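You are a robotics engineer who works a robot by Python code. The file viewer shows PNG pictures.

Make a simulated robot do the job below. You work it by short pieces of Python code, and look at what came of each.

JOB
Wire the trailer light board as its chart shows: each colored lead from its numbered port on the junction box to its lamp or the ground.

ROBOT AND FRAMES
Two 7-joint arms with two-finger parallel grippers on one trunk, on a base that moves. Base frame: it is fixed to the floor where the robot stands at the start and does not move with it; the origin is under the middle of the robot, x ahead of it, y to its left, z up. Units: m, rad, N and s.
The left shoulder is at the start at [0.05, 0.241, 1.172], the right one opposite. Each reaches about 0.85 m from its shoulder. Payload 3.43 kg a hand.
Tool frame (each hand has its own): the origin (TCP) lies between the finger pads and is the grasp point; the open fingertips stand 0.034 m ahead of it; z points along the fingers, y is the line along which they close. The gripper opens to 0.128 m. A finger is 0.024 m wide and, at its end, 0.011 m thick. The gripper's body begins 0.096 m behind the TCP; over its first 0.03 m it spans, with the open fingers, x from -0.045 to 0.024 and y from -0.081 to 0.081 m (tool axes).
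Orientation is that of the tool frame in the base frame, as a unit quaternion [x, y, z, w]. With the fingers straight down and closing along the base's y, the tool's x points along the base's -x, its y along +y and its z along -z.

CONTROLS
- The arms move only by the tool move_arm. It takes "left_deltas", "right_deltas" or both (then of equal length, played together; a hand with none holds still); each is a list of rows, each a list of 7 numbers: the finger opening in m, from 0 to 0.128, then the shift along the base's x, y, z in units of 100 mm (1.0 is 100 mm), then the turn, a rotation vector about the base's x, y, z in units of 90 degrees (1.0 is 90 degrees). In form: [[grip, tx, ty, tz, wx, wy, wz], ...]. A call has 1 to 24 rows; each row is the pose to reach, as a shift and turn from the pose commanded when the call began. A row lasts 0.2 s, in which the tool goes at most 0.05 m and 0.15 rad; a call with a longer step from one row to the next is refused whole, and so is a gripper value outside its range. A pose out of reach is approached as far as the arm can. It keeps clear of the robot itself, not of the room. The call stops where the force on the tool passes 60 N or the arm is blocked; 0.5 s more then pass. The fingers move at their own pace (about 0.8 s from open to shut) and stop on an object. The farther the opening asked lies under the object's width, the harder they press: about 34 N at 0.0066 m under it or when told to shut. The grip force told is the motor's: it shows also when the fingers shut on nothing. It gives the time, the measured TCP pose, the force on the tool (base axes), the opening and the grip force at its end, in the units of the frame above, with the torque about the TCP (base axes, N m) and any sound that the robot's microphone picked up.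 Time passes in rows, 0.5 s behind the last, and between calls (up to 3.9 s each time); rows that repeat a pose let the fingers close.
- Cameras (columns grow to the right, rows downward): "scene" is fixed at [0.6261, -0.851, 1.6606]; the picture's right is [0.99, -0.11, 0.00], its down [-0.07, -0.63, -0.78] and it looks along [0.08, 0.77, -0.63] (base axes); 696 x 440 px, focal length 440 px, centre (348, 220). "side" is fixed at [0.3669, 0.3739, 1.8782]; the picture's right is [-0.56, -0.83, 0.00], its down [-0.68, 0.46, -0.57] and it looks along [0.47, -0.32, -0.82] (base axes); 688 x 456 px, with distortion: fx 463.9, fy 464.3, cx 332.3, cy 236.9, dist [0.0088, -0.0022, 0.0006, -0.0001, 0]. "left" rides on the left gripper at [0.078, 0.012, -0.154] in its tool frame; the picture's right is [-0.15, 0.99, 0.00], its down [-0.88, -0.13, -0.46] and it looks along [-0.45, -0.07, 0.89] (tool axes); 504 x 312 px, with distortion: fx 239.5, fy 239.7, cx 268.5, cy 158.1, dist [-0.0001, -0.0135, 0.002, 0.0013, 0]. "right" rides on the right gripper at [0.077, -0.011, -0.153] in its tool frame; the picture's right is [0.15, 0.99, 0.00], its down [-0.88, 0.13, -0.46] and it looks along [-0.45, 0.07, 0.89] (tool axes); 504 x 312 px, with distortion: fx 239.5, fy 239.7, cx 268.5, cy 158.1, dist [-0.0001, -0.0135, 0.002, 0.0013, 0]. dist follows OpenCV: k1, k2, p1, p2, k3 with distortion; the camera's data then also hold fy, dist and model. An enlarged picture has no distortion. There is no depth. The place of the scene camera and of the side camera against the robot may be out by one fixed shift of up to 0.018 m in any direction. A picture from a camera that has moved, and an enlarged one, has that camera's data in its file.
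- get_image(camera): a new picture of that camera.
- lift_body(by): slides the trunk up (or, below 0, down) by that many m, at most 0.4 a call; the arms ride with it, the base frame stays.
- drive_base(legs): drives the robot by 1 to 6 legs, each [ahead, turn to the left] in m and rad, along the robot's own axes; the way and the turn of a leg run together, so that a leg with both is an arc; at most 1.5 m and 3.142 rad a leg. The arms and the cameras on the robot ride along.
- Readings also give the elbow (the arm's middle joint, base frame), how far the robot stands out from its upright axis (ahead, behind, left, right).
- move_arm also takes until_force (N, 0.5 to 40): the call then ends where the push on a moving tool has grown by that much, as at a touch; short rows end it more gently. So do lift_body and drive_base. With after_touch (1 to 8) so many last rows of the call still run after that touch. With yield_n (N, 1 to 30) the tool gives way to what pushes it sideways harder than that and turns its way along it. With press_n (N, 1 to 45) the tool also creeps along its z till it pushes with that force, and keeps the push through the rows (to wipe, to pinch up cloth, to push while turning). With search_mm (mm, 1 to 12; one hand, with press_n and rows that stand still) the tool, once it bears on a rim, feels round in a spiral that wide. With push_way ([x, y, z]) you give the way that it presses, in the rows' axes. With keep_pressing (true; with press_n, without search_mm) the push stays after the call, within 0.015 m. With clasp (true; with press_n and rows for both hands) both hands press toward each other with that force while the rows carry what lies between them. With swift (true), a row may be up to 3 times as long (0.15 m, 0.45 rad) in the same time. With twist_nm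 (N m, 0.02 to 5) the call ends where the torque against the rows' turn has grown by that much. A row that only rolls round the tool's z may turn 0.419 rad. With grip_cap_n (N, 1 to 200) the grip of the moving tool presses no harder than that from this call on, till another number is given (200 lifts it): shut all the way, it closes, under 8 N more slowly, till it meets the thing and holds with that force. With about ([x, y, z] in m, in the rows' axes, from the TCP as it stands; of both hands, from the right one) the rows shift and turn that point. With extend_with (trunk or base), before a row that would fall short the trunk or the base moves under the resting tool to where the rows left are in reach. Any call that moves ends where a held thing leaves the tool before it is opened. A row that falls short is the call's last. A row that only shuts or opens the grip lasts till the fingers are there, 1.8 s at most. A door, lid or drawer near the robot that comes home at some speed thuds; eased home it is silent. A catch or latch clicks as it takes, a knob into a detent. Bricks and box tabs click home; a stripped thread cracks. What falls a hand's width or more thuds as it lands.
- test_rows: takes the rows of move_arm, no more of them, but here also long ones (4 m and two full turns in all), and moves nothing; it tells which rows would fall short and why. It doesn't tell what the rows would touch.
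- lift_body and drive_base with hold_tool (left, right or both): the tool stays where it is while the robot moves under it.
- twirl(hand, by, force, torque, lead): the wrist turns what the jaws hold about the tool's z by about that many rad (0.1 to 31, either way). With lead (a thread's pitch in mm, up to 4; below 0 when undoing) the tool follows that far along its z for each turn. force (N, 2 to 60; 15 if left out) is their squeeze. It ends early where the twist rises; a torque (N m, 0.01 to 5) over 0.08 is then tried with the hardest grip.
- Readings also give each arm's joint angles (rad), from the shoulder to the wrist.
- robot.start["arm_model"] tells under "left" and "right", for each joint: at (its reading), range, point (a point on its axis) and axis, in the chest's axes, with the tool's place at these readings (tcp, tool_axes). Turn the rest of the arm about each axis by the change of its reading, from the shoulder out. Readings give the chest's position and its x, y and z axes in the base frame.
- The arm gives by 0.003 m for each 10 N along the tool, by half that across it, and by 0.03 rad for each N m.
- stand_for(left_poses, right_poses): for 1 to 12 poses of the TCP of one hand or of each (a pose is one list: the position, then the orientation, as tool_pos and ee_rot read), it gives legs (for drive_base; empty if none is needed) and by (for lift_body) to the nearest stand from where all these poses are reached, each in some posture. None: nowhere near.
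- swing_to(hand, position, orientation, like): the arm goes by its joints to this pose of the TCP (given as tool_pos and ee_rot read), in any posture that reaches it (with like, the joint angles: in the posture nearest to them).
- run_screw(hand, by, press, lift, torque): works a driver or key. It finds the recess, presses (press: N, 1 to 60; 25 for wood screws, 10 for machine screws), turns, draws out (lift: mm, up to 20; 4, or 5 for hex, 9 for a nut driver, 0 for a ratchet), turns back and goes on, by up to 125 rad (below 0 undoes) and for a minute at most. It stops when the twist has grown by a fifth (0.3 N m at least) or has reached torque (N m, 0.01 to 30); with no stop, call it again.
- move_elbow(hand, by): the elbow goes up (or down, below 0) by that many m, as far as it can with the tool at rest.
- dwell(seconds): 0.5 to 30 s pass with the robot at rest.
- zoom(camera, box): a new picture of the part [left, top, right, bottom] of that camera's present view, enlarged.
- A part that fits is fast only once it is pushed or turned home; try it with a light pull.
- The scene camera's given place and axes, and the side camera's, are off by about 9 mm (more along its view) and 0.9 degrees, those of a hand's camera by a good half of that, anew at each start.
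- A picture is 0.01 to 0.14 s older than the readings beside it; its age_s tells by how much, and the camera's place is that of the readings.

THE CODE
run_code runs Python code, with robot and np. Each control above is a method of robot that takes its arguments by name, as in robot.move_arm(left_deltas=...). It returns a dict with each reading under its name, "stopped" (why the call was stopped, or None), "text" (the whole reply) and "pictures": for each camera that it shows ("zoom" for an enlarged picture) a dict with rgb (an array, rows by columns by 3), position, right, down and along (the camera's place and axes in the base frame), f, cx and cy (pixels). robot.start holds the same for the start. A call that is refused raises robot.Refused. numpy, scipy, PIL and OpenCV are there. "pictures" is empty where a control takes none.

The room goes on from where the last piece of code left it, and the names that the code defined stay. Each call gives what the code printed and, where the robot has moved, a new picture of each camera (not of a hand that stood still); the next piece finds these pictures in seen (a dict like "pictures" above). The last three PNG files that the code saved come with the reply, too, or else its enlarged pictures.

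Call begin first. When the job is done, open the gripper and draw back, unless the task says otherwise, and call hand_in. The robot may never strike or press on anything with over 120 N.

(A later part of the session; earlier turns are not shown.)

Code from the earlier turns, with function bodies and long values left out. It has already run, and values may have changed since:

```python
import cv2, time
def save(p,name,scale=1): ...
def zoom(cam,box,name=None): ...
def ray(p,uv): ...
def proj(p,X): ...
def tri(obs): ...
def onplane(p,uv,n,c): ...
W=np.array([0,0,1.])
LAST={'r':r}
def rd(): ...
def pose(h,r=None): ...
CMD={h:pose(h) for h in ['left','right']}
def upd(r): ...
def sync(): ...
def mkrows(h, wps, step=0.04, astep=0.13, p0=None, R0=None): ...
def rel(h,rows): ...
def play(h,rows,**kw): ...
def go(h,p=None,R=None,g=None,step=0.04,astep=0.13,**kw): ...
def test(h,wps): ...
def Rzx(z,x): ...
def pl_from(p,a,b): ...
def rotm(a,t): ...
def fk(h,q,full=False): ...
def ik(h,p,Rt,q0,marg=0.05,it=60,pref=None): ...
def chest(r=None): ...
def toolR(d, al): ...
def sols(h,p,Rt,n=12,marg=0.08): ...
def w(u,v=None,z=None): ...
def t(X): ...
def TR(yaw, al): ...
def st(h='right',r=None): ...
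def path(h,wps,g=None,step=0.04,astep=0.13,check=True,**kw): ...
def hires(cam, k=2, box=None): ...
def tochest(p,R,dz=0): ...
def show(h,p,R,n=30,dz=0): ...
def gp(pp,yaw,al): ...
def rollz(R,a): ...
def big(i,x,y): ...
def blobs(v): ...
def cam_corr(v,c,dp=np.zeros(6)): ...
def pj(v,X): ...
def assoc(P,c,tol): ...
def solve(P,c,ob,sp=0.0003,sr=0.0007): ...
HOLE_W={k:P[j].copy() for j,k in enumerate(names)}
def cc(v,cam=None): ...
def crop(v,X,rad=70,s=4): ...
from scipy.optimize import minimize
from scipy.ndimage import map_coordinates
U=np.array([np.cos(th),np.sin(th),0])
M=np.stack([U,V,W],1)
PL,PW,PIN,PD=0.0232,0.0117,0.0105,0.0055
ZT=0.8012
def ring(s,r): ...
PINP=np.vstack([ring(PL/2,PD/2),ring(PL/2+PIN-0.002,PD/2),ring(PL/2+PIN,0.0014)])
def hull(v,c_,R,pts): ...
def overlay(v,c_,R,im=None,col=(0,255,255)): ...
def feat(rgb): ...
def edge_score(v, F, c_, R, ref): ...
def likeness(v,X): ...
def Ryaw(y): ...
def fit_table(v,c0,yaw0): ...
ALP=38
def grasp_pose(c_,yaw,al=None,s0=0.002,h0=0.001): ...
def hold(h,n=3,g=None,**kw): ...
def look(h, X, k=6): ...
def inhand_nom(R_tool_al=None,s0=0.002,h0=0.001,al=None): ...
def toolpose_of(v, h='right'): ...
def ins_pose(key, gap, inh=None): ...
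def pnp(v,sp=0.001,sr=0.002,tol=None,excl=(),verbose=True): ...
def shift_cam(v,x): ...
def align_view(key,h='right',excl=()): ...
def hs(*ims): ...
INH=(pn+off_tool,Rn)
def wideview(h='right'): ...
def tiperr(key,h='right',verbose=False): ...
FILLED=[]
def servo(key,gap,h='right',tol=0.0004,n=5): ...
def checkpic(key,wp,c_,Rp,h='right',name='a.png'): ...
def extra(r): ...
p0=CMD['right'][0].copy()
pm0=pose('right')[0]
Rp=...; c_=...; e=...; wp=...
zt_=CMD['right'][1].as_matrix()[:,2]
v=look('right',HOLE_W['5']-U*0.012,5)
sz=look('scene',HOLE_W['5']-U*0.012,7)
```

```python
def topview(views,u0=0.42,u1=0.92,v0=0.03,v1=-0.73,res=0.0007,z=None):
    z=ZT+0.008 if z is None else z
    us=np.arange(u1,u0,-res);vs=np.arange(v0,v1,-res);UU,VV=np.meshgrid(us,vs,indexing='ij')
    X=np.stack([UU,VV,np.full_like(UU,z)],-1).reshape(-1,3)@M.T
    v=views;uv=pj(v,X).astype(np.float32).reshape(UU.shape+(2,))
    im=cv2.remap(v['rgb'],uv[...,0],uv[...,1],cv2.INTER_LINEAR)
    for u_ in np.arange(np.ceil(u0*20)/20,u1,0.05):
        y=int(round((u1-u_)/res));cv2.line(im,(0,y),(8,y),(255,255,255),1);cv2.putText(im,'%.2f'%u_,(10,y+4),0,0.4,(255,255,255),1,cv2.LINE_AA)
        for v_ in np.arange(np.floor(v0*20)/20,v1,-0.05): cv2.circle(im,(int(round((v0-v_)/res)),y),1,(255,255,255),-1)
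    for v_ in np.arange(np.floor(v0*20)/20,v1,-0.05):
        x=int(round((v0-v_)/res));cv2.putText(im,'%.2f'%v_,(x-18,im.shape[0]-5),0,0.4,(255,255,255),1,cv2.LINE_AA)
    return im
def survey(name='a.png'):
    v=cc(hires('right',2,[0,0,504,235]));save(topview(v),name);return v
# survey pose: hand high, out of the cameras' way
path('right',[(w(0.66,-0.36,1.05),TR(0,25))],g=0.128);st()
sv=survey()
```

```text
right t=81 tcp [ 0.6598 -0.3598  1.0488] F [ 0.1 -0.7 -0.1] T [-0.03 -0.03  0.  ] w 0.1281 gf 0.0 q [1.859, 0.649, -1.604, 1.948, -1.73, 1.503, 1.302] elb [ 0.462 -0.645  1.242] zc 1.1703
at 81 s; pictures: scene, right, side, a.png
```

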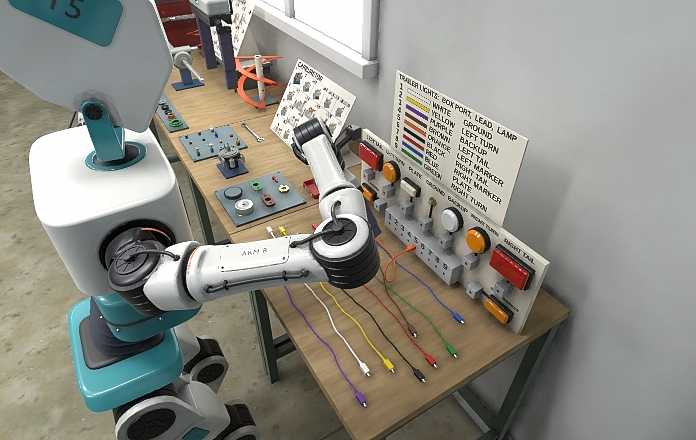

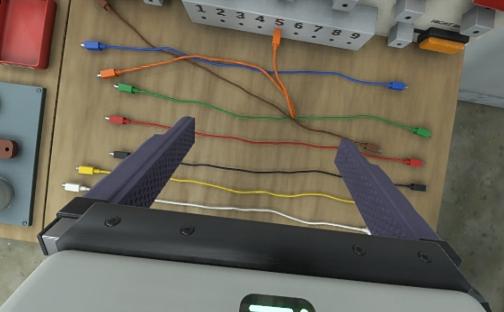

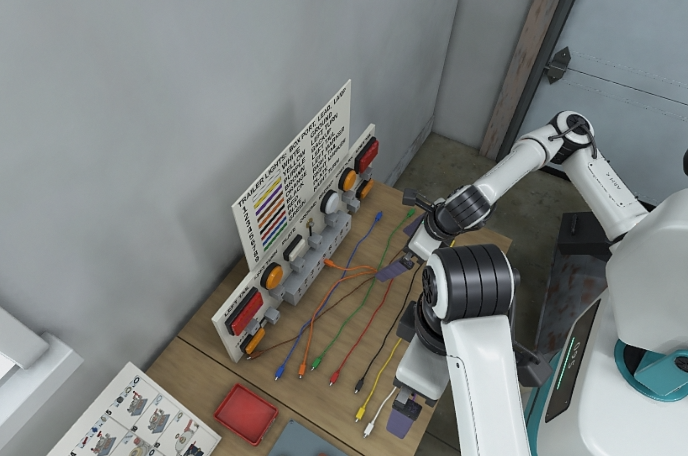

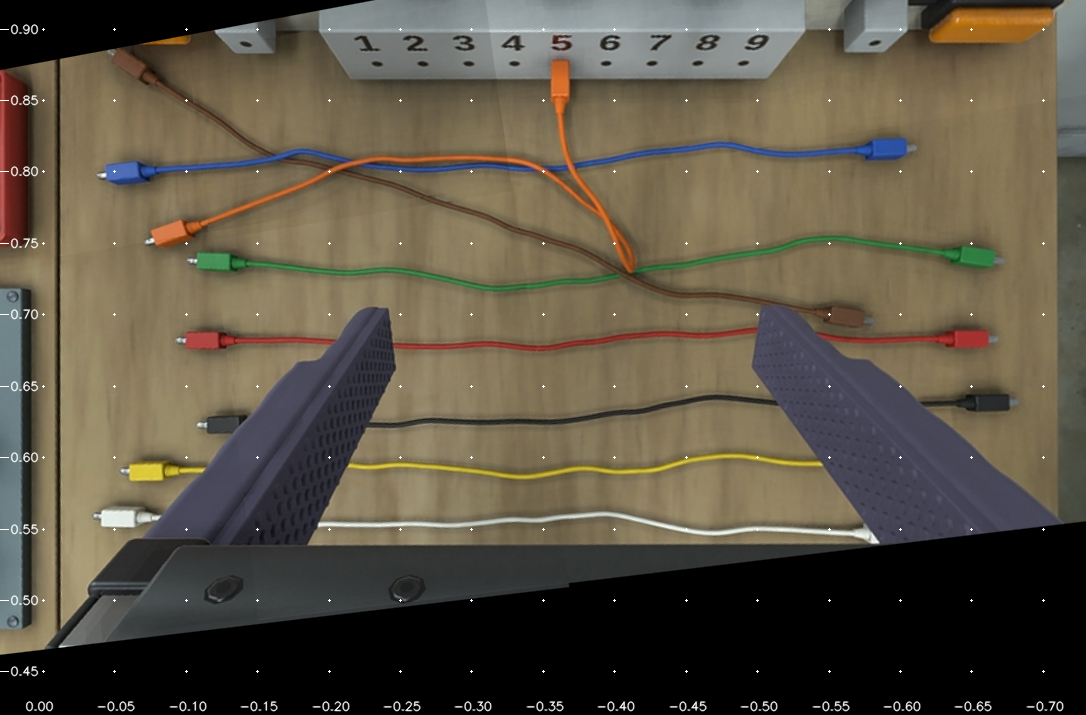

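```python
def locate(h,c0,yaw0,k=4,search=True):
    v=look(h,c0,k);c0=np.array(c0,float);c0[2]=ZT+PW/2
    c_,y,sc_=fit_table(v,c0,yaw0)
    c_,y,sc_=fit_table(v,c_,y)
    print('  plug',t(c_),'yaw %.1f score %.2f'%(y,sc_));return c_,y,overlay(v,c_,Ryaw(np.radians(y)))
def descend(h,g_,R,op):
    path(h,[(g_+W*0.006,R)],g=op,step=0.01,until_force=4)
    if rd()['stopped']: raise RuntimeError('early touch at %s'%t(pose(h)[0]-g_))
    r=go(h,g_-W*0.005,R,step=0.0015,until_force=2.5)
    dz=pose(h)[0][2]-g_[2];print('  touch dz %.4f'%dz,t(r[h+'_contact_force']).round(1));return dz
_upd=upd
def upd(r):
    LAST['r']=r
    if r['stopped'] and 'as much as was asked' not in r['stopped']: print('STOPPED:',r['stopped'])
    ex=[l for l in r['text'].split('\n') if l.startswith('heard')]
    if ex: print('  ',ex)
    return r
c0=w(0.816,-0.591,ZT+PW/2)
g_,R=grasp_pose(c0,-62,s0=0.008)
path('right',[(w(0.74,-0.5,0.95),TR(-40,ALP)),(g_+W*0.04-U*0.02,R)],g=0.034);st()
c1,y1,im=locate('right',c0,-90);save(im,'a.png')
```

```text
right t=83 tcp [ 0.7914 -0.5789  0.8733] F [-0.2 -0.4  0.3] T [ 0.03 -0.    0.01] w 0.0342 gf 0.0 q [1.527, 0.538, -1.878, 1.223, -2.149, 1.436, 1.918] elb [ 0.488 -0.615  1.151] zc 1.1702
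  plug [ 0.8129 -0.5932  0.8071] yaw -62.1 score 0.31
at 83 s; pictures: scene, right, side, a.png
```

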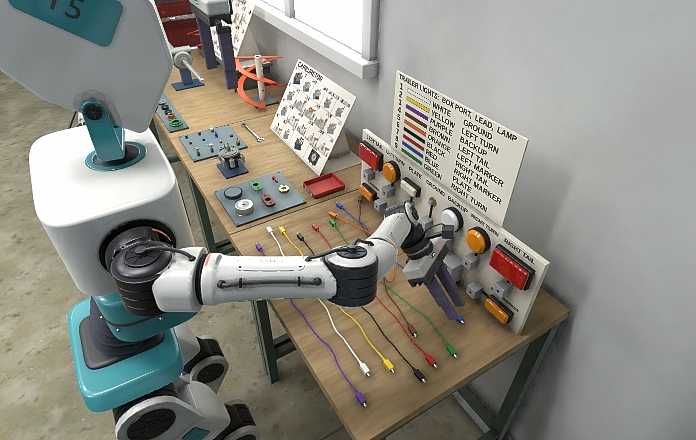

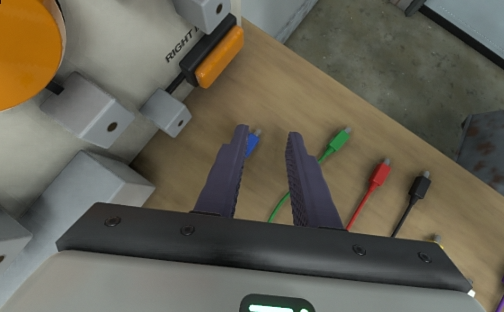

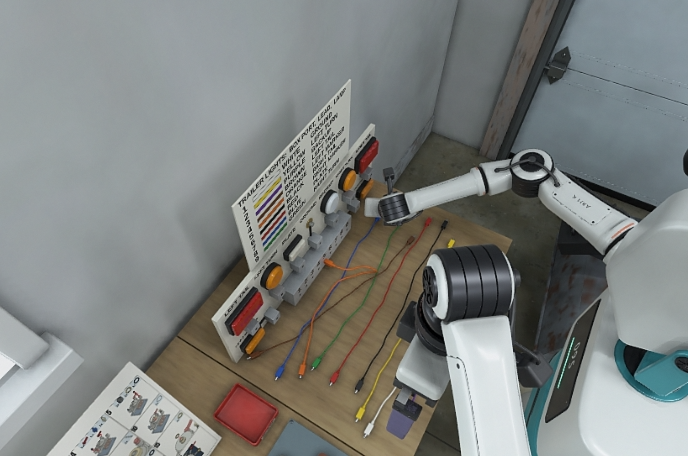

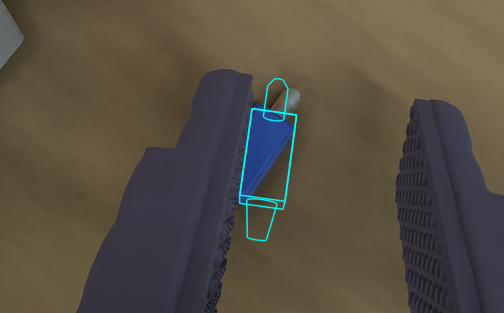

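```python
path('right',[(g_+W*0.02,R)],step=0.01,until_force=5);st()
c1,y1,im=locate('right',c0,-90);save(im,'a.png')
assert np.linalg.norm(c1-c0)<0.004 and abs(y1+90)<8
g_,R=grasp_pose(c1,-62,s0=0.008)
dz=descend('right',g_,R,0.034)
go('right',np.r_[g_[:2],pose('right')[0][2]+0.001],R)
hold('right',7,g=0.0,grip_cap_n=12);st()
v=look('right',c1,5);save(hs(im,v),'a.png')
```

```text
right t=84 tcp [ 0.8099 -0.5772  0.8556] F [-0.2 -0.2  0.4] T [ 0.02  0.   -0.01] w 0.0342 gf 0.0 q [1.482, 0.469, -1.874, 1.08, -2.152, 1.377, 1.874] elb [ 0.5   -0.594  1.141] zc 1.1701
  plug [ 0.8168 -0.5905  0.8071] yaw -87.3 score 0.56
  touch dz -0.0020 [-0.5  0.3  0.7]
right t=92 tcp [ 0.8099 -0.5765  0.8339] F [-1.   0.8 -0.4] T [0.02 0.04 0.03] w 0.0111 gf 13.7 q [1.442, 0.449, -1.874, 1.033, -2.159, 1.349, 1.88] elb [ 0.5   -0.588  1.125] zc 1.1701
at 92 s; pictures: scene, right, side, a.png
```

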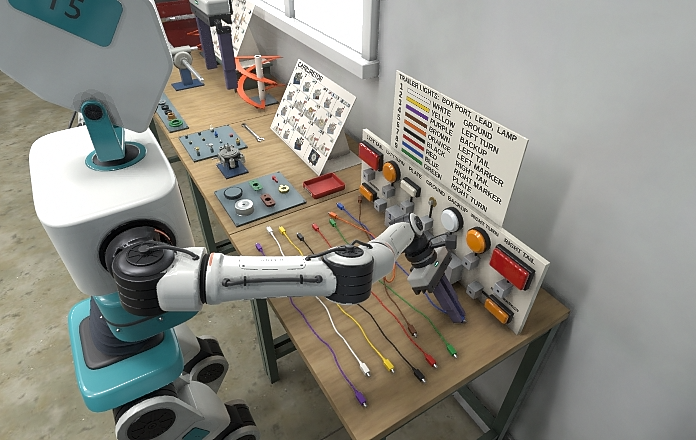

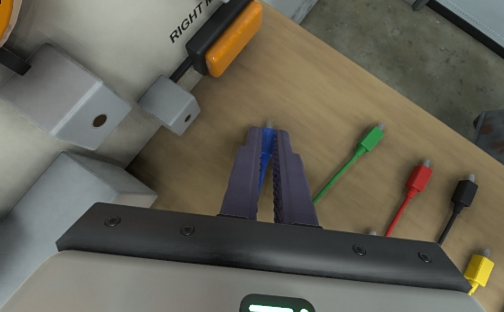

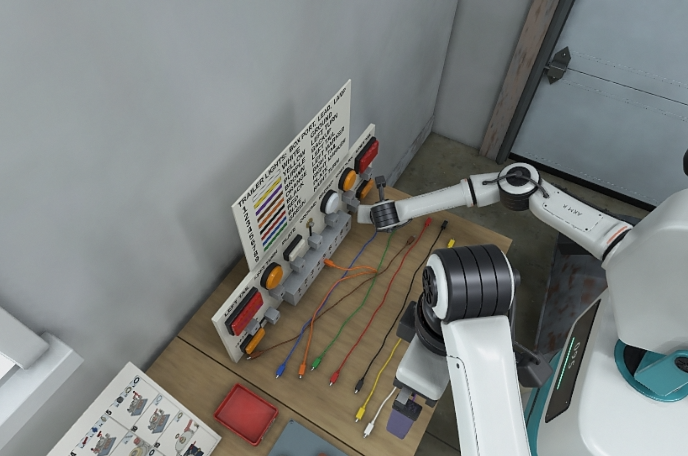

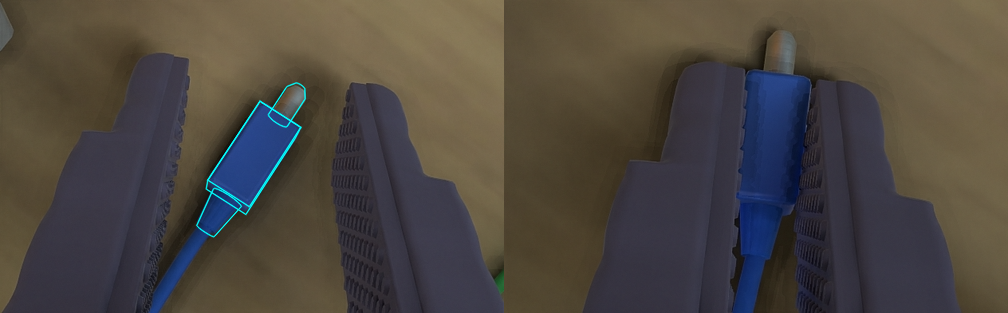

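```python
p=CMD['right'][0].copy()
path('right',[(p+W*0.004,R),(p+W*0.004-U*0.025,R),(p-U*0.025,R)],step=0.006)
hold('right',3,g=0.024,grip_cap_n=200)
go('right',CMD['right'][0]+W*0.02,step=0.01)
c1,y1,im=locate('right',c1-U*0.025,-64);save(im,'a.png')
def pick(h,c1,y1,op=0.024,s0=0.002):
    g_,R=grasp_pose(c1,y1,s0=s0)
    path(h,[(g_+W*0.018,R)],g=op,step=0.02)
    c2,y2,im=locate(h,c1,y1)
    assert np.linalg.norm(c2-c1)<0.004 and abs(y2-y1)<8
    g_,R=grasp_pose(c2,y2,s0=s0)
    dz=descend(h,g_,R,op)
    assert -0.004<dz<0.001
    go(h,np.r_[g_[:2],pose(h)[0][2]+0.001],R)
    hold(h,5,g=0.0);print('  width',rd()[h+'_grip_width'],rd()[h+'_grasp_force'])
    assert 0.0095<rd()[h+'_grip_width']<0.0125
    go(h,CMD[h][0]+W*0.03,step=0.01)
    p,R=pose(h);v=look(h,p+R.apply(INH0[0]),6);p,R=toolpose_of(v,h)
    save(hs(im,v,overlay(v,p+R.apply(INH0[0]),R*INH0[1])),'a.png');return v
INH0=INH
v=pick('right',c1,y1)
```

```text
plug [ 0.7934 -0.5973  0.8071] yaw -75.1 score 0.65
  plug [ 0.7925 -0.5967  0.8071] yaw -76.0 score 0.59
  touch dz -0.0022 [-0.4  0.1  1.7]
  width 0.011 34.3
at 102 s; pictures: scene, right, side, a.png
```

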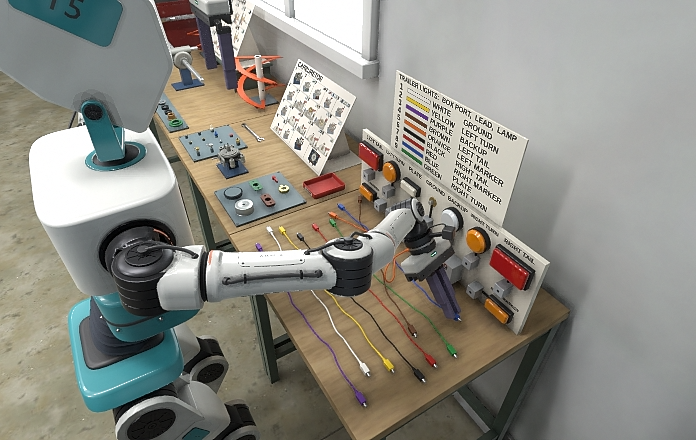

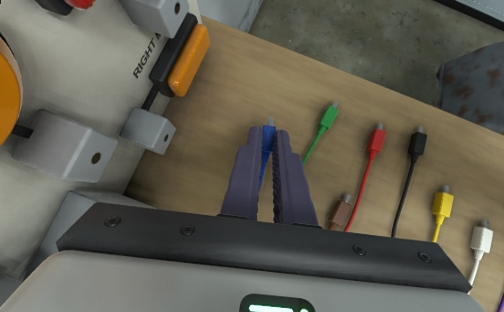

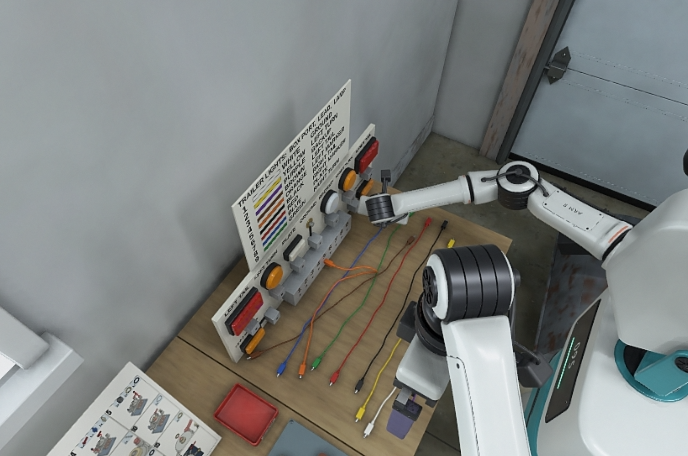

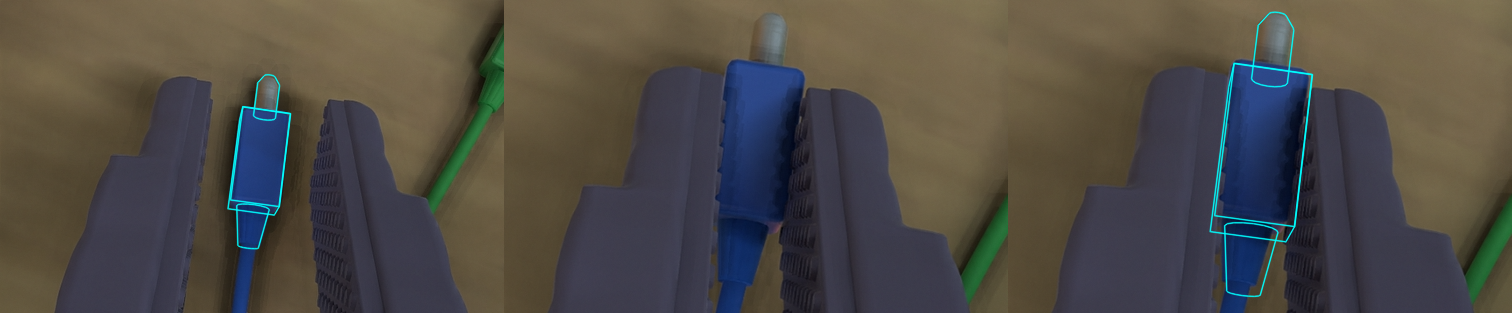

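```python
def carry(key,via,h='right'):
    g1,R1=ins_pose(key,0.012,INH)
    path(h,via+[(g1-U*0.035+W*0.012,R1),(g1,R1)],step=0.025,astep=0.1)
    e,wp,c_,Rp=servo(key,0.003,h,n=5);st(h)
    checkpic(key,wp,c_,Rp,h,'b.png');return e
carry('8',[(w(0.76,-0.55,0.89),TR(-55,ALP)),(w(0.73,-0.48,0.89),TR(-20,ALP))])
```

```text
tip [-12.94   0.79   0.25] ang [ 0.3  0.1 -0.2] read-cmd [-1.4  0.5  0.2] dp [-1.2  0.6 -1.3]
  tip [-3.56 -0.61 -0.79] ang [ 0.4  0.1 -0.3] read-cmd [0.2 0.2 0.6] dp [-1.7  0.4  0.1]
  tip [-4.08  0.73  0.24] ang [ 0.3  0.1 -0.3] read-cmd [-1.3  0.6  0.1] dp [ 0.2  0.9 -0.6]
  tip [-2.35 -0.23  0.2 ] ang [ 0.4  0.2 -0.3] read-cmd [0.6 0.3 0.7] dp [-0.4  0.4 -0.6]
right t=108 tcp [ 0.8166 -0.4502  0.8673] F [-1.   1.   0.3] T [ 0.03 -0.    0.  ] w 0.0109 gf 33.8 q [1.548, 0.661, -1.916, 1.499, -2.218, 0.85, 1.206] elb [ 0.472 -0.648  1.16 ] zc 1.1715
at 108 s; pictures: scene, right, side, b.png
```

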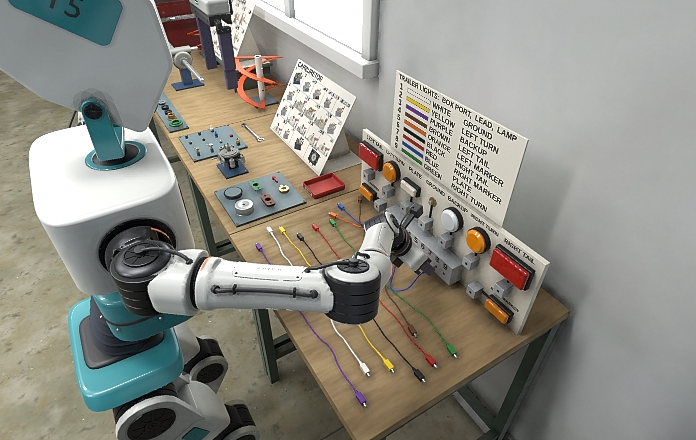

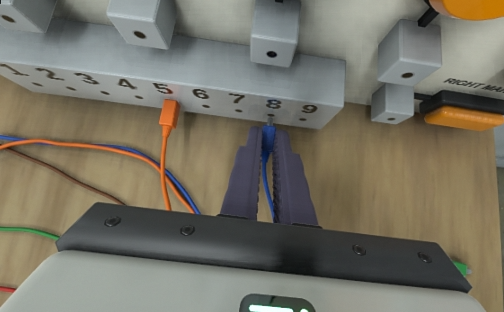

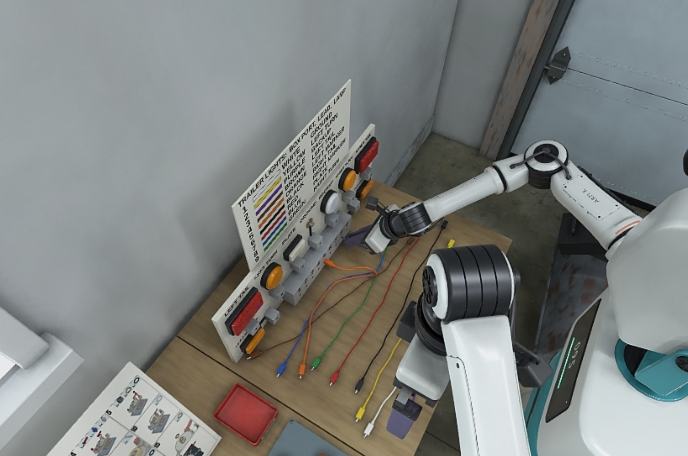

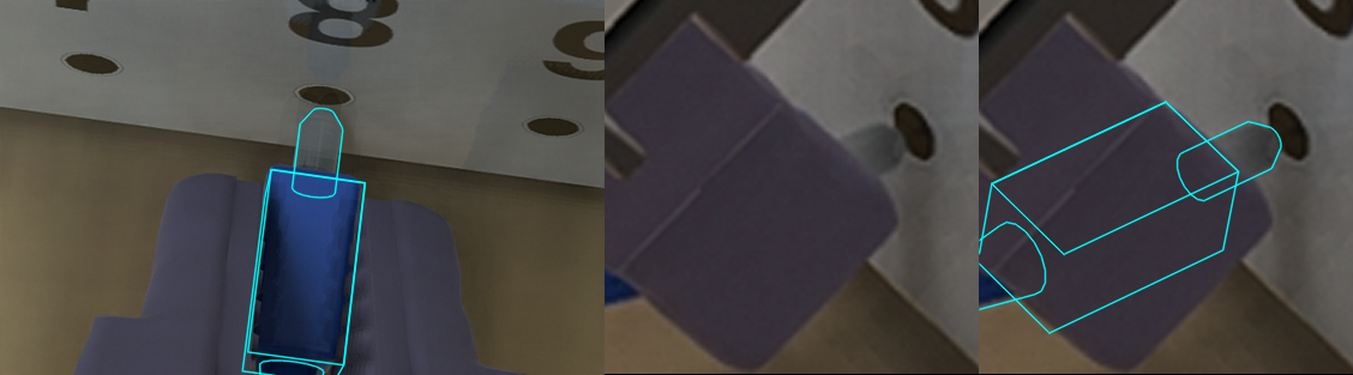

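```python
def insert(key,h='right',op=0.019):
    e0=tiperr(key,h)[0];p0=CMD[h][0]-U*e0[0]   # command at which the tip is level with the face
    log=[];snap=False
    def step(dd,n=0):
        r=go(h,p0+U*dd,step=0.0012)
        s_='heard' in r['text']
        if n: r=hold(h,n)
        e=tiperr(key,h)[0];F=t(r[h+'_contact_force']);print('  cmd %.1f'%(dd*1e3),'depth',(e*1000).round(1),'F',F.round(1));return e,F,s_
    e,F,s_=step(0.0055);snap|=s_
    if e[0]<0.0014:
        go(h,p0-U*0.003,step=0.002);print('NOT ENTERED');return False
    for dd in [0.011,0.0148,0.0165,0.018]:
        e,F,s_=step(dd);snap|=s_
        if (snap and F[0]<-12.5) or F[0]<-20: break
    d1=e[0]
    if not snap or d1<0.008:
        go(h,CMD[h][0]-U*0.005,step=0.002);print('NO SNAP / SHALLOW');return False
    pc=CMD[h][0].copy()
    dz=dd+F[0]*0.00042     # about zero force
    e,F,s_=step(dz-0.0018,2)
    if e[0]<d1-0.001: print('CAME OUT');return False
    go(h,p0+U*dz,step=0.002)
    hold(h,3,g=op);print('  released F',t(rd()[h+'_contact_force']).round(1))
    go(h,CMD[h][0]-CMD[h][1].as_matrix()[:,2]*0.03,step=0.008)
    FILLED.append(key);return True
def after(key,h='right',name='b.png'):
    go(h,CMD[h][0]+W*0.03-U*0.035)
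    v=look(h,HOLE_W[key]-U*0.012,5);return v
if insert('8'):
    v=after('8')
    path('right',[(w(0.68,-0.36,1.05),TR(0,27))],g=0.128);sv=survey();save(v,'b.png')
```

```text
cmd 5.5 depth [ 2.8 -0.3  0.3] F [-4.3 -0.7 -0.7]
   ['heard: snap']
  cmd 11.0 depth [ 7.9 -0.4  0.3] F [-8.1 -0.7  2.3]
  cmd 14.8 depth [ 9.4 -0.4  0.3] F [-10.5  -2.5   1.9]
  cmd 16.5 depth [ 9.4 -0.4  0.2] F [-14.5  -0.7   2.9]
  cmd 8.6 depth [ 9.3 -0.4  0.4] F [ 1.8 -0.7 -0.6]
  released F [0.8 0.2 0.2]
at 120 s; pictures: scene, right, side, a.png, b.png
```

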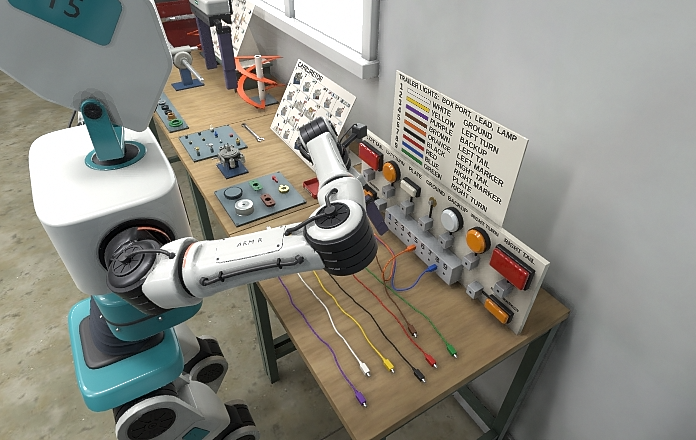

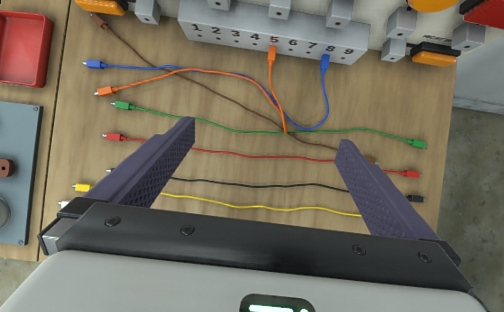

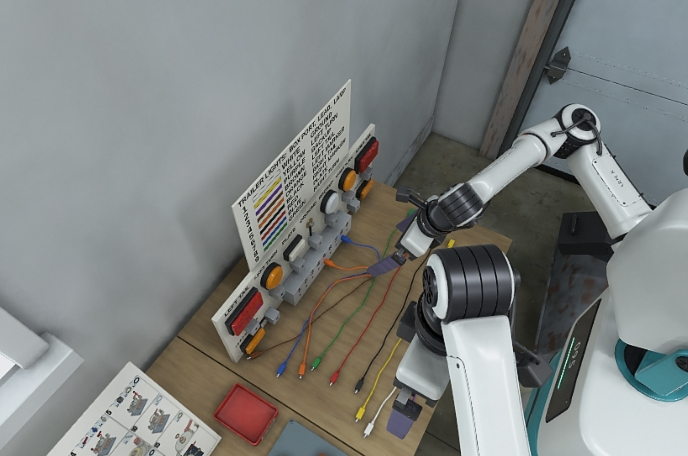

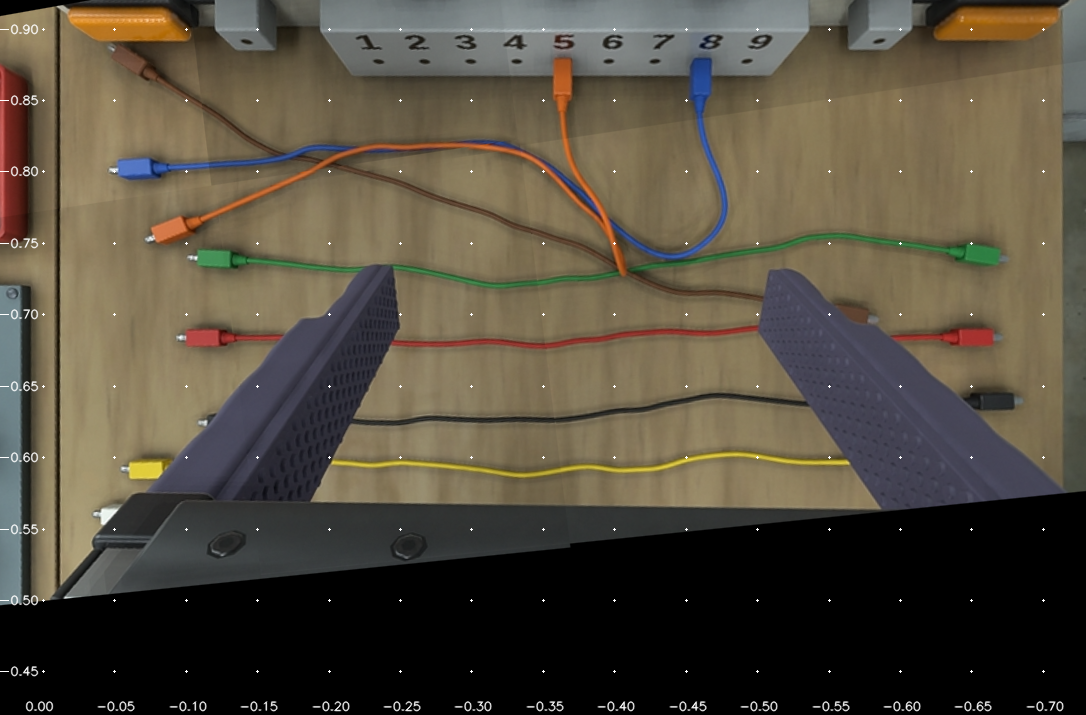

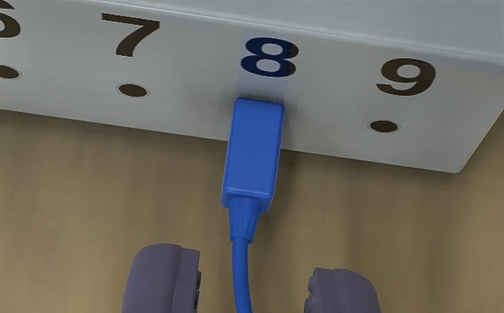

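```python
def hover(h,c0,yaw,op=0.03,via=(),hgt=0.03,tyaw=None):
    g_,R=grasp_pose(c0,yaw if tyaw is None else tyaw)
    path(h,list(via)+[(g_+W*0.09,R),(g_+W*hgt,R)],g=op)
    return locate(h,c0,yaw)
c0=w(0.698,-0.563,ZT+PW/2)
c1,y1,im=hover('right',c0,-97,via=[(w(0.69,-0.45,0.98),TR(-50,ALP))]);save(im,'a.png');st()
assert np.linalg.norm(c1-c0)<0.006
g_,R=grasp_pose(c1,y1,s0=0.008,h0=0.0042)
r=path('right',[(g_+W*0.01,R),(g_,R)],g=0.022,step=0.004,until_force=3);print(r['stopped'])
hold('right',5,g=0.0);st()
v=look('right',c1,5);save(hs(im,v),'a.png')
```

```text
plug [ 0.6979 -0.5617  0.8071] yaw -100.1 score 0.39
right t=124 tcp [ 0.6967 -0.5412  0.8659] F [ 1.   0.7 -0.4] T [ 0.   -0.01  0.01] w 0.0297 gf 0.1 q [1.56, 0.419, -1.972, 1.22, -1.824, 1.728, 2.524] elb [ 0.504 -0.583  1.161] zc 1.1706
None
right t=127 tcp [ 0.7002 -0.5464  0.8406] F [-0.2  1.4  1.1] T [ 0.01 -0.04 -0.01] w 0.0108 gf 33.9 q [1.504, 0.387, -1.974, 1.121, -1.826, 1.698, 2.529] elb [ 0.504 -0.571  1.142] zc 1.1706
at 127 s; pictures: scene, right, side, a.png
```

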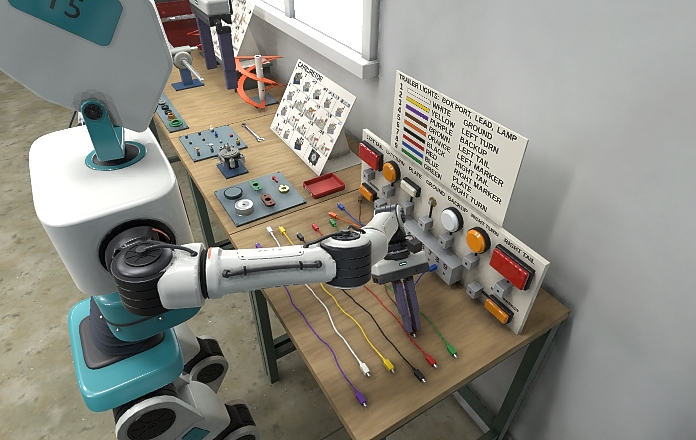

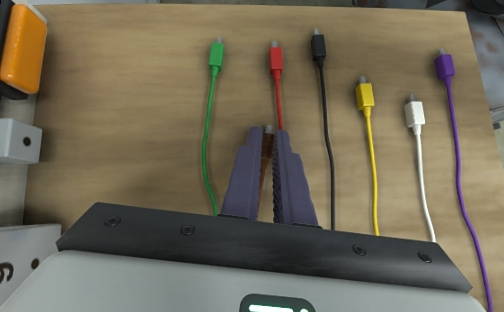

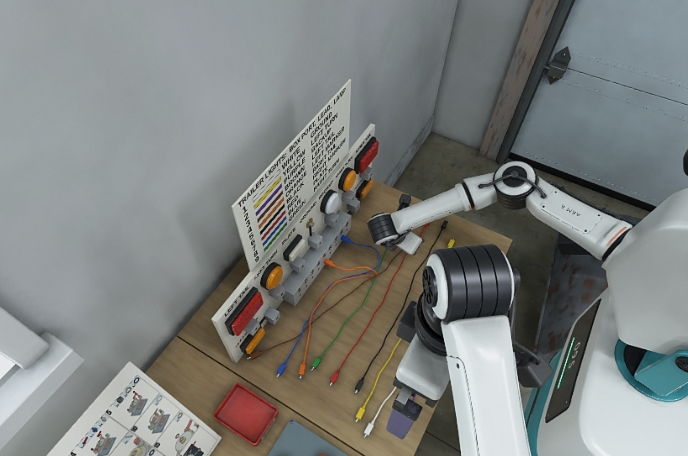

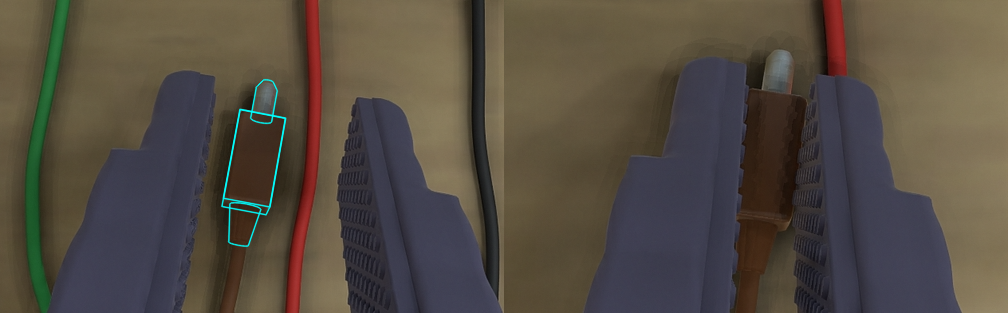

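```python
c2=w(0.714,-0.615,ZT+PW/2)
g2,R2=grasp_pose(c2,-90,s0=0.008,h0=0.0042)
r=path('right',[(CMD['right'][0]+W*0.006,R),(g2+W*0.006,R2),(g2,R2)],step=0.008,until_force=4);print(r['stopped'])
hold('right',3,g=0.024)
go('right',CMD['right'][0]+W*0.022,step=0.01)
c1,y1,im=locate('right',c2,-90)
s=look('side',w(0.83,-0.12,0.81),5)
save(hs(im,s),'b.png')
v=pick('right',c1,y1)
```

```text
None
  plug [ 0.7125 -0.6143  0.8071] yaw -92.7 score 0.48
  plug [ 0.7133 -0.6151  0.8071] yaw -92.6 score 0.34
  touch dz -0.0023 [ 0.1 -0.4  0.3]
  width 0.011 34.2
at 140 s; pictures: scene, right, side, b.png, a.png
```

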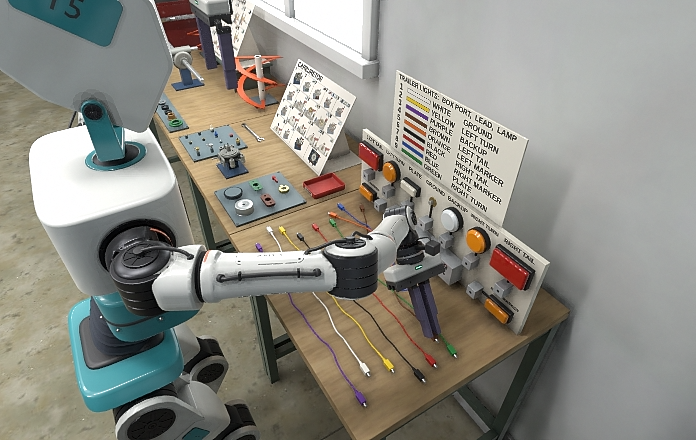

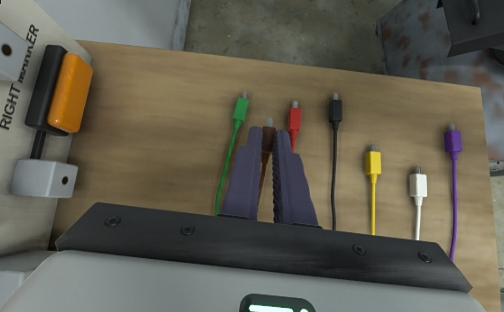

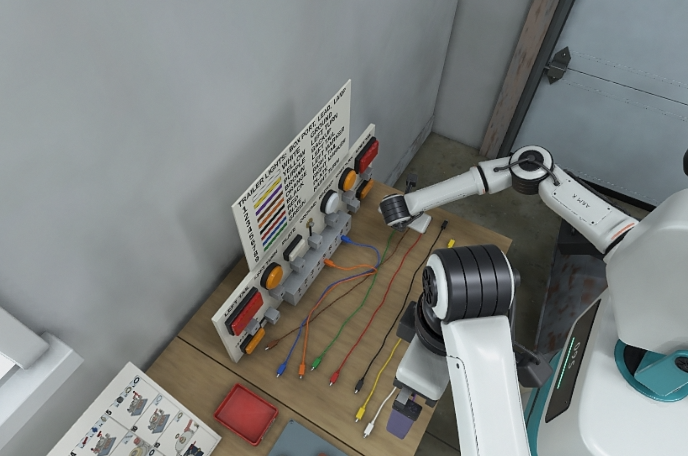

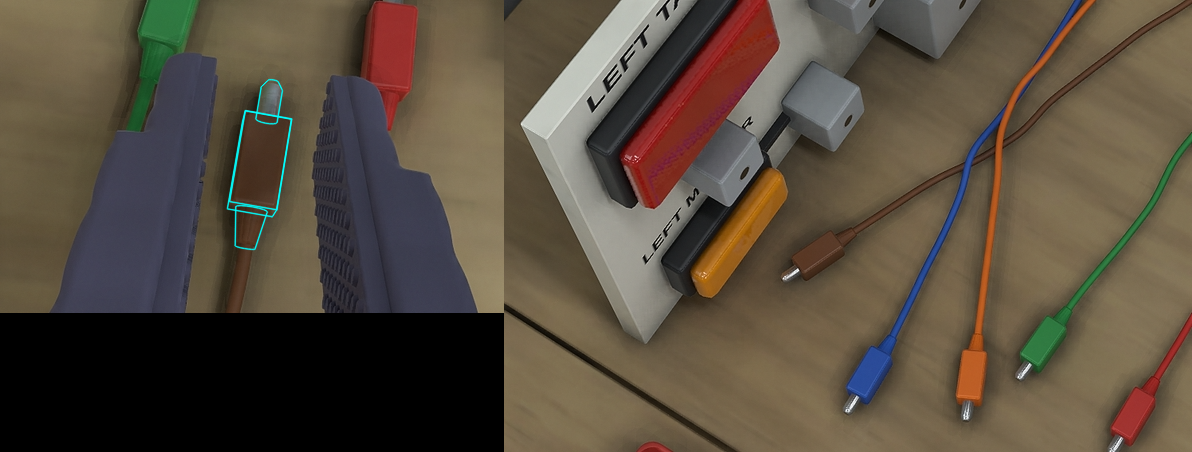

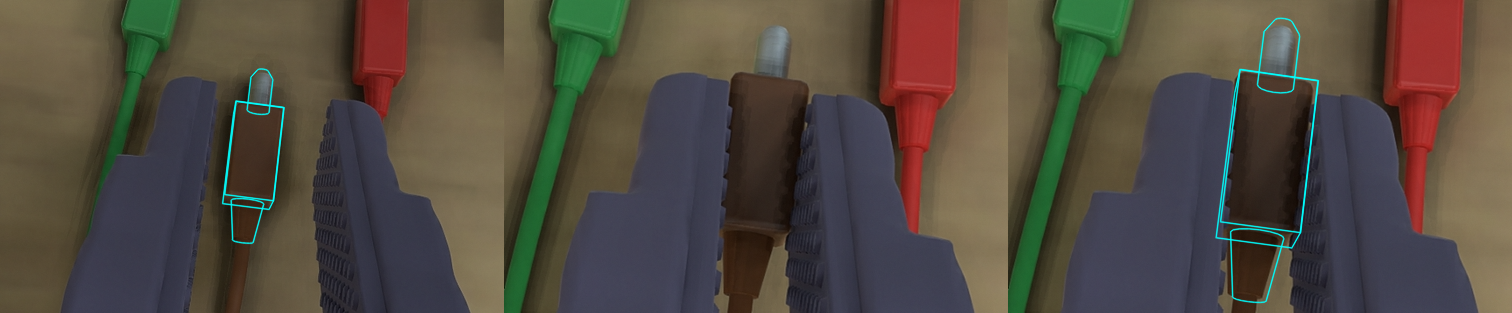

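```python
def fit_inhand(v,h='right'):
    global INH
    p,R=toolpose_of(v,h);Rp=R*INH0[1];c0=p+R.apply(INH0[0])
    Ff=feat(v['rgb'])[...,:2];uv=pj(v,c0+Rp.apply([PL/2+0.0055,0,0.002]))[0].round().astype(int)
    ref=np.median(Ff[uv[1]-8:uv[1]+9,uv[0]-6:uv[0]+7].reshape(-1,2),0)
    F=np.exp(-((Ff-ref)**2).sum(2)/(2*0.2**2)).astype(np.float32)
    pts=np.vstack([ring(PL/2+0.003,PD/2),PINP[16:]])
    def score(x):
        c_=c0+Rp.apply([x[0]*1e-3,x[1]*1e-3,0]);hh=hull(v,c_,Rp,pts);ce=hh.mean(0);yb=pj(v,c_+Rp.apply([PL/2+0.0045,0,0]))[0][1]
        a=hh;b=np.roll(hh,-1,0);ln=np.linalg.norm(b-a,axis=1)+1e-6;nr=np.stack([(b-a)[:,1],-(b-a)[:,0]],1)/ln[:,None];nr*=np.sign((((a+b)/2-ce)*nr).sum(1))[:,None]
        ok=(nr[:,1]<0.3);q=a[:,None]+(b-a)[:,None]*np.linspace(.1,.9,6)[None,:,None];val=0
        for o in (1.5,3,5):
            val=val+(map_coordinates(F,(q-nr[:,None]*o).reshape(-1,2)[:,::-1].T,order=1,mode='nearest')-map_coordinates(F,(q+nr[:,None]*o).reshape(-1,2)[:,::-1].T,order=1,mode='nearest')).reshape(len(a),-1).mean(1)
        return (val*ln)[ok].sum()/ln[ok].sum()/3
    best=max(((score([a,b]),a,b) for a in np.arange(-3,3.1,0.5) for b in np.arange(-1.2,1.3,0.4)))
    s=minimize(lambda x:-score(x),best[1:],method='Nelder-Mead',options=dict(initial_simplex=np.array(best[1:])+np.array([[0,0],[.3,0],[0,.3]])))
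    print('  in hand: along %.2f lateral %.2f score %.2f'%(*s.x,-s.fun))
    INH=(INH0[0]+INH0[1].apply([s.x[0]*1e-3,s.x[1]*1e-3,0]),INH0[1])
    return overlay(v,p+R.apply(INH[0]),R*INH[1])
save(fit_inhand(v),'a.png')
carry('4',[(w(0.70,-0.55,0.91),TR(-70,ALP)),(w(0.67,-0.43,0.93),TR(-35,ALP)),(w(0.71,-0.335,0.91),TR(0,ALP))])
```

```text
in hand: along -1.16 lateral 0.51 score 0.50
  tip [-11.97   0.11   3.34] ang [ 0.  -0.2  0.1] read-cmd [-0.  -0.4  3.1] dp [-0.3 -0.5 -0.3]
  tip [-5.41  0.31 -2.02] ang [ 0.  -0.2  0.1] read-cmd [-0.9  0.1  1.1] dp [-0.7 -0.4 -1.3]
  tip [-2.29 -0.34 -0.06] ang [ 0.1 -0.1 -0. ] read-cmd [-1.5 -0.   1.6] dp [-1.   0.4  0.6]
right t=147 tcp [ 0.8155 -0.3311  0.8664] F [-0.7 -0.6 -0.1] T [-0.01 -0.04 -0.01] w 0.011 gf 33.8 q [1.609, 0.332, -2.026, 1.389, -2.182, 0.906, 1.428] elb [ 0.512 -0.556  1.173] zc 1.171
at 147 s; pictures: scene, right, side, a.png, b.png
```

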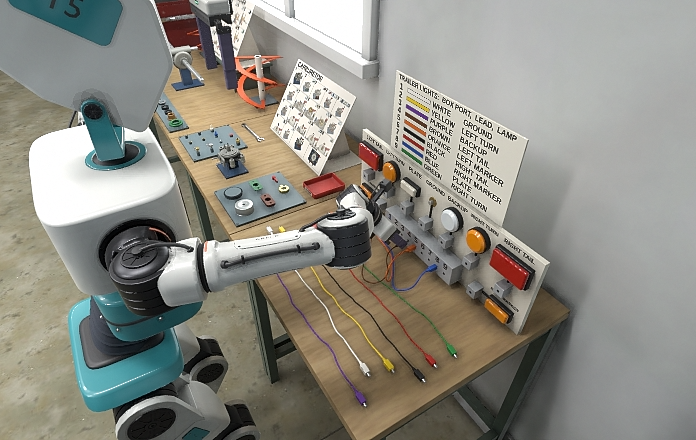

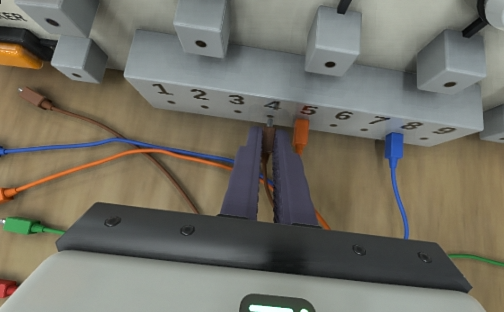

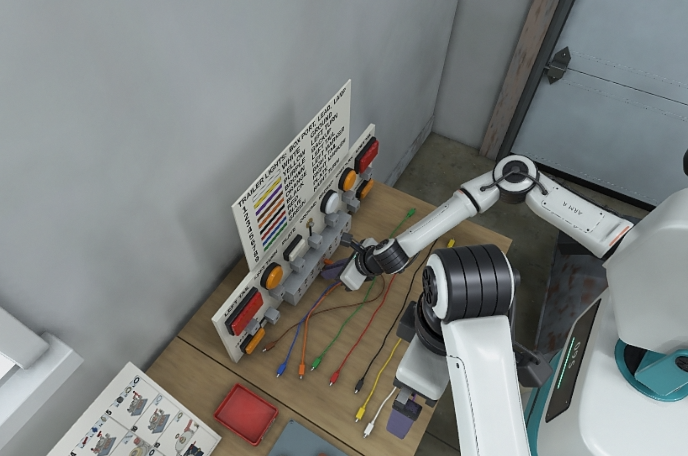

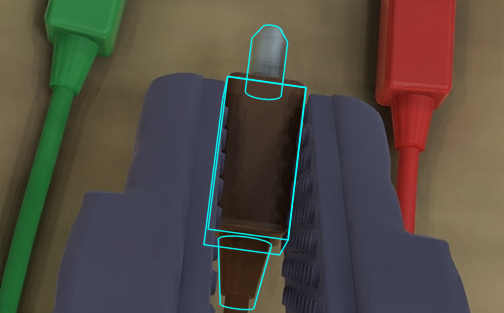

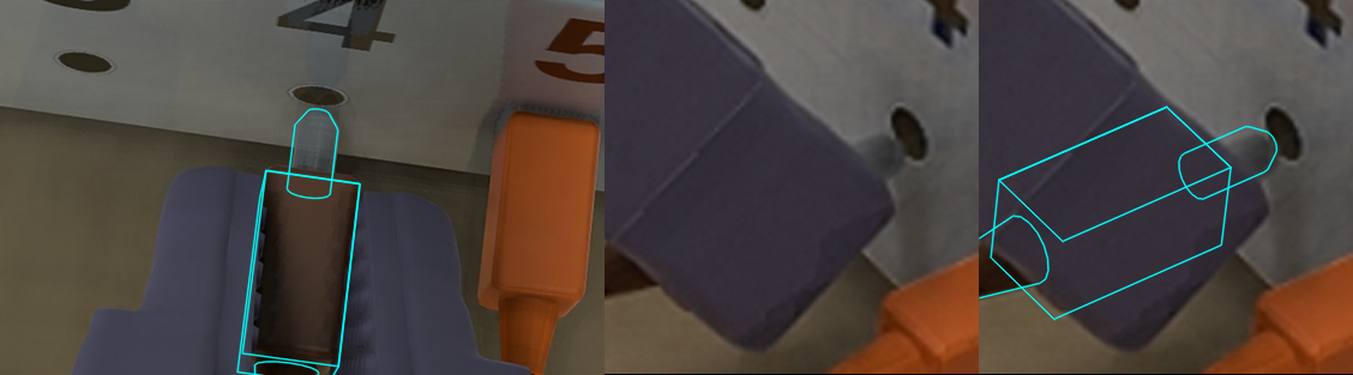

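```python
go('right',CMD['right'][0]+W*0.0006)
ok=insert('4')
if ok:
    v=after('4');save(v,'b.png')
    path('right',[(w(0.68,-0.36,1.05),TR(0,27))],g=0.128);sv=survey()
```

```text
cmd 5.5 depth [3.3 0.2 0.9] F [-4.5  0.5  2.9]
  cmd 11.0 depth [7.1 0.2 0.8] F [-7.4 -1.2  3.3]
   ['heard: snap']
  cmd 14.8 depth [9.2 0.1 0.7] F [-12.3  -1.4   4.3]
  cmd 16.5 depth [9.1 0.1 0.8] F [-16.   -3.8   6. ]
  cmd 8.0 depth [9.1 0.1 0.9] F [1.9 1.8 1.7]
  released F [-0.   0.2 -0.1]
at 159 s; pictures: scene, right, side, b.png, a.png
```

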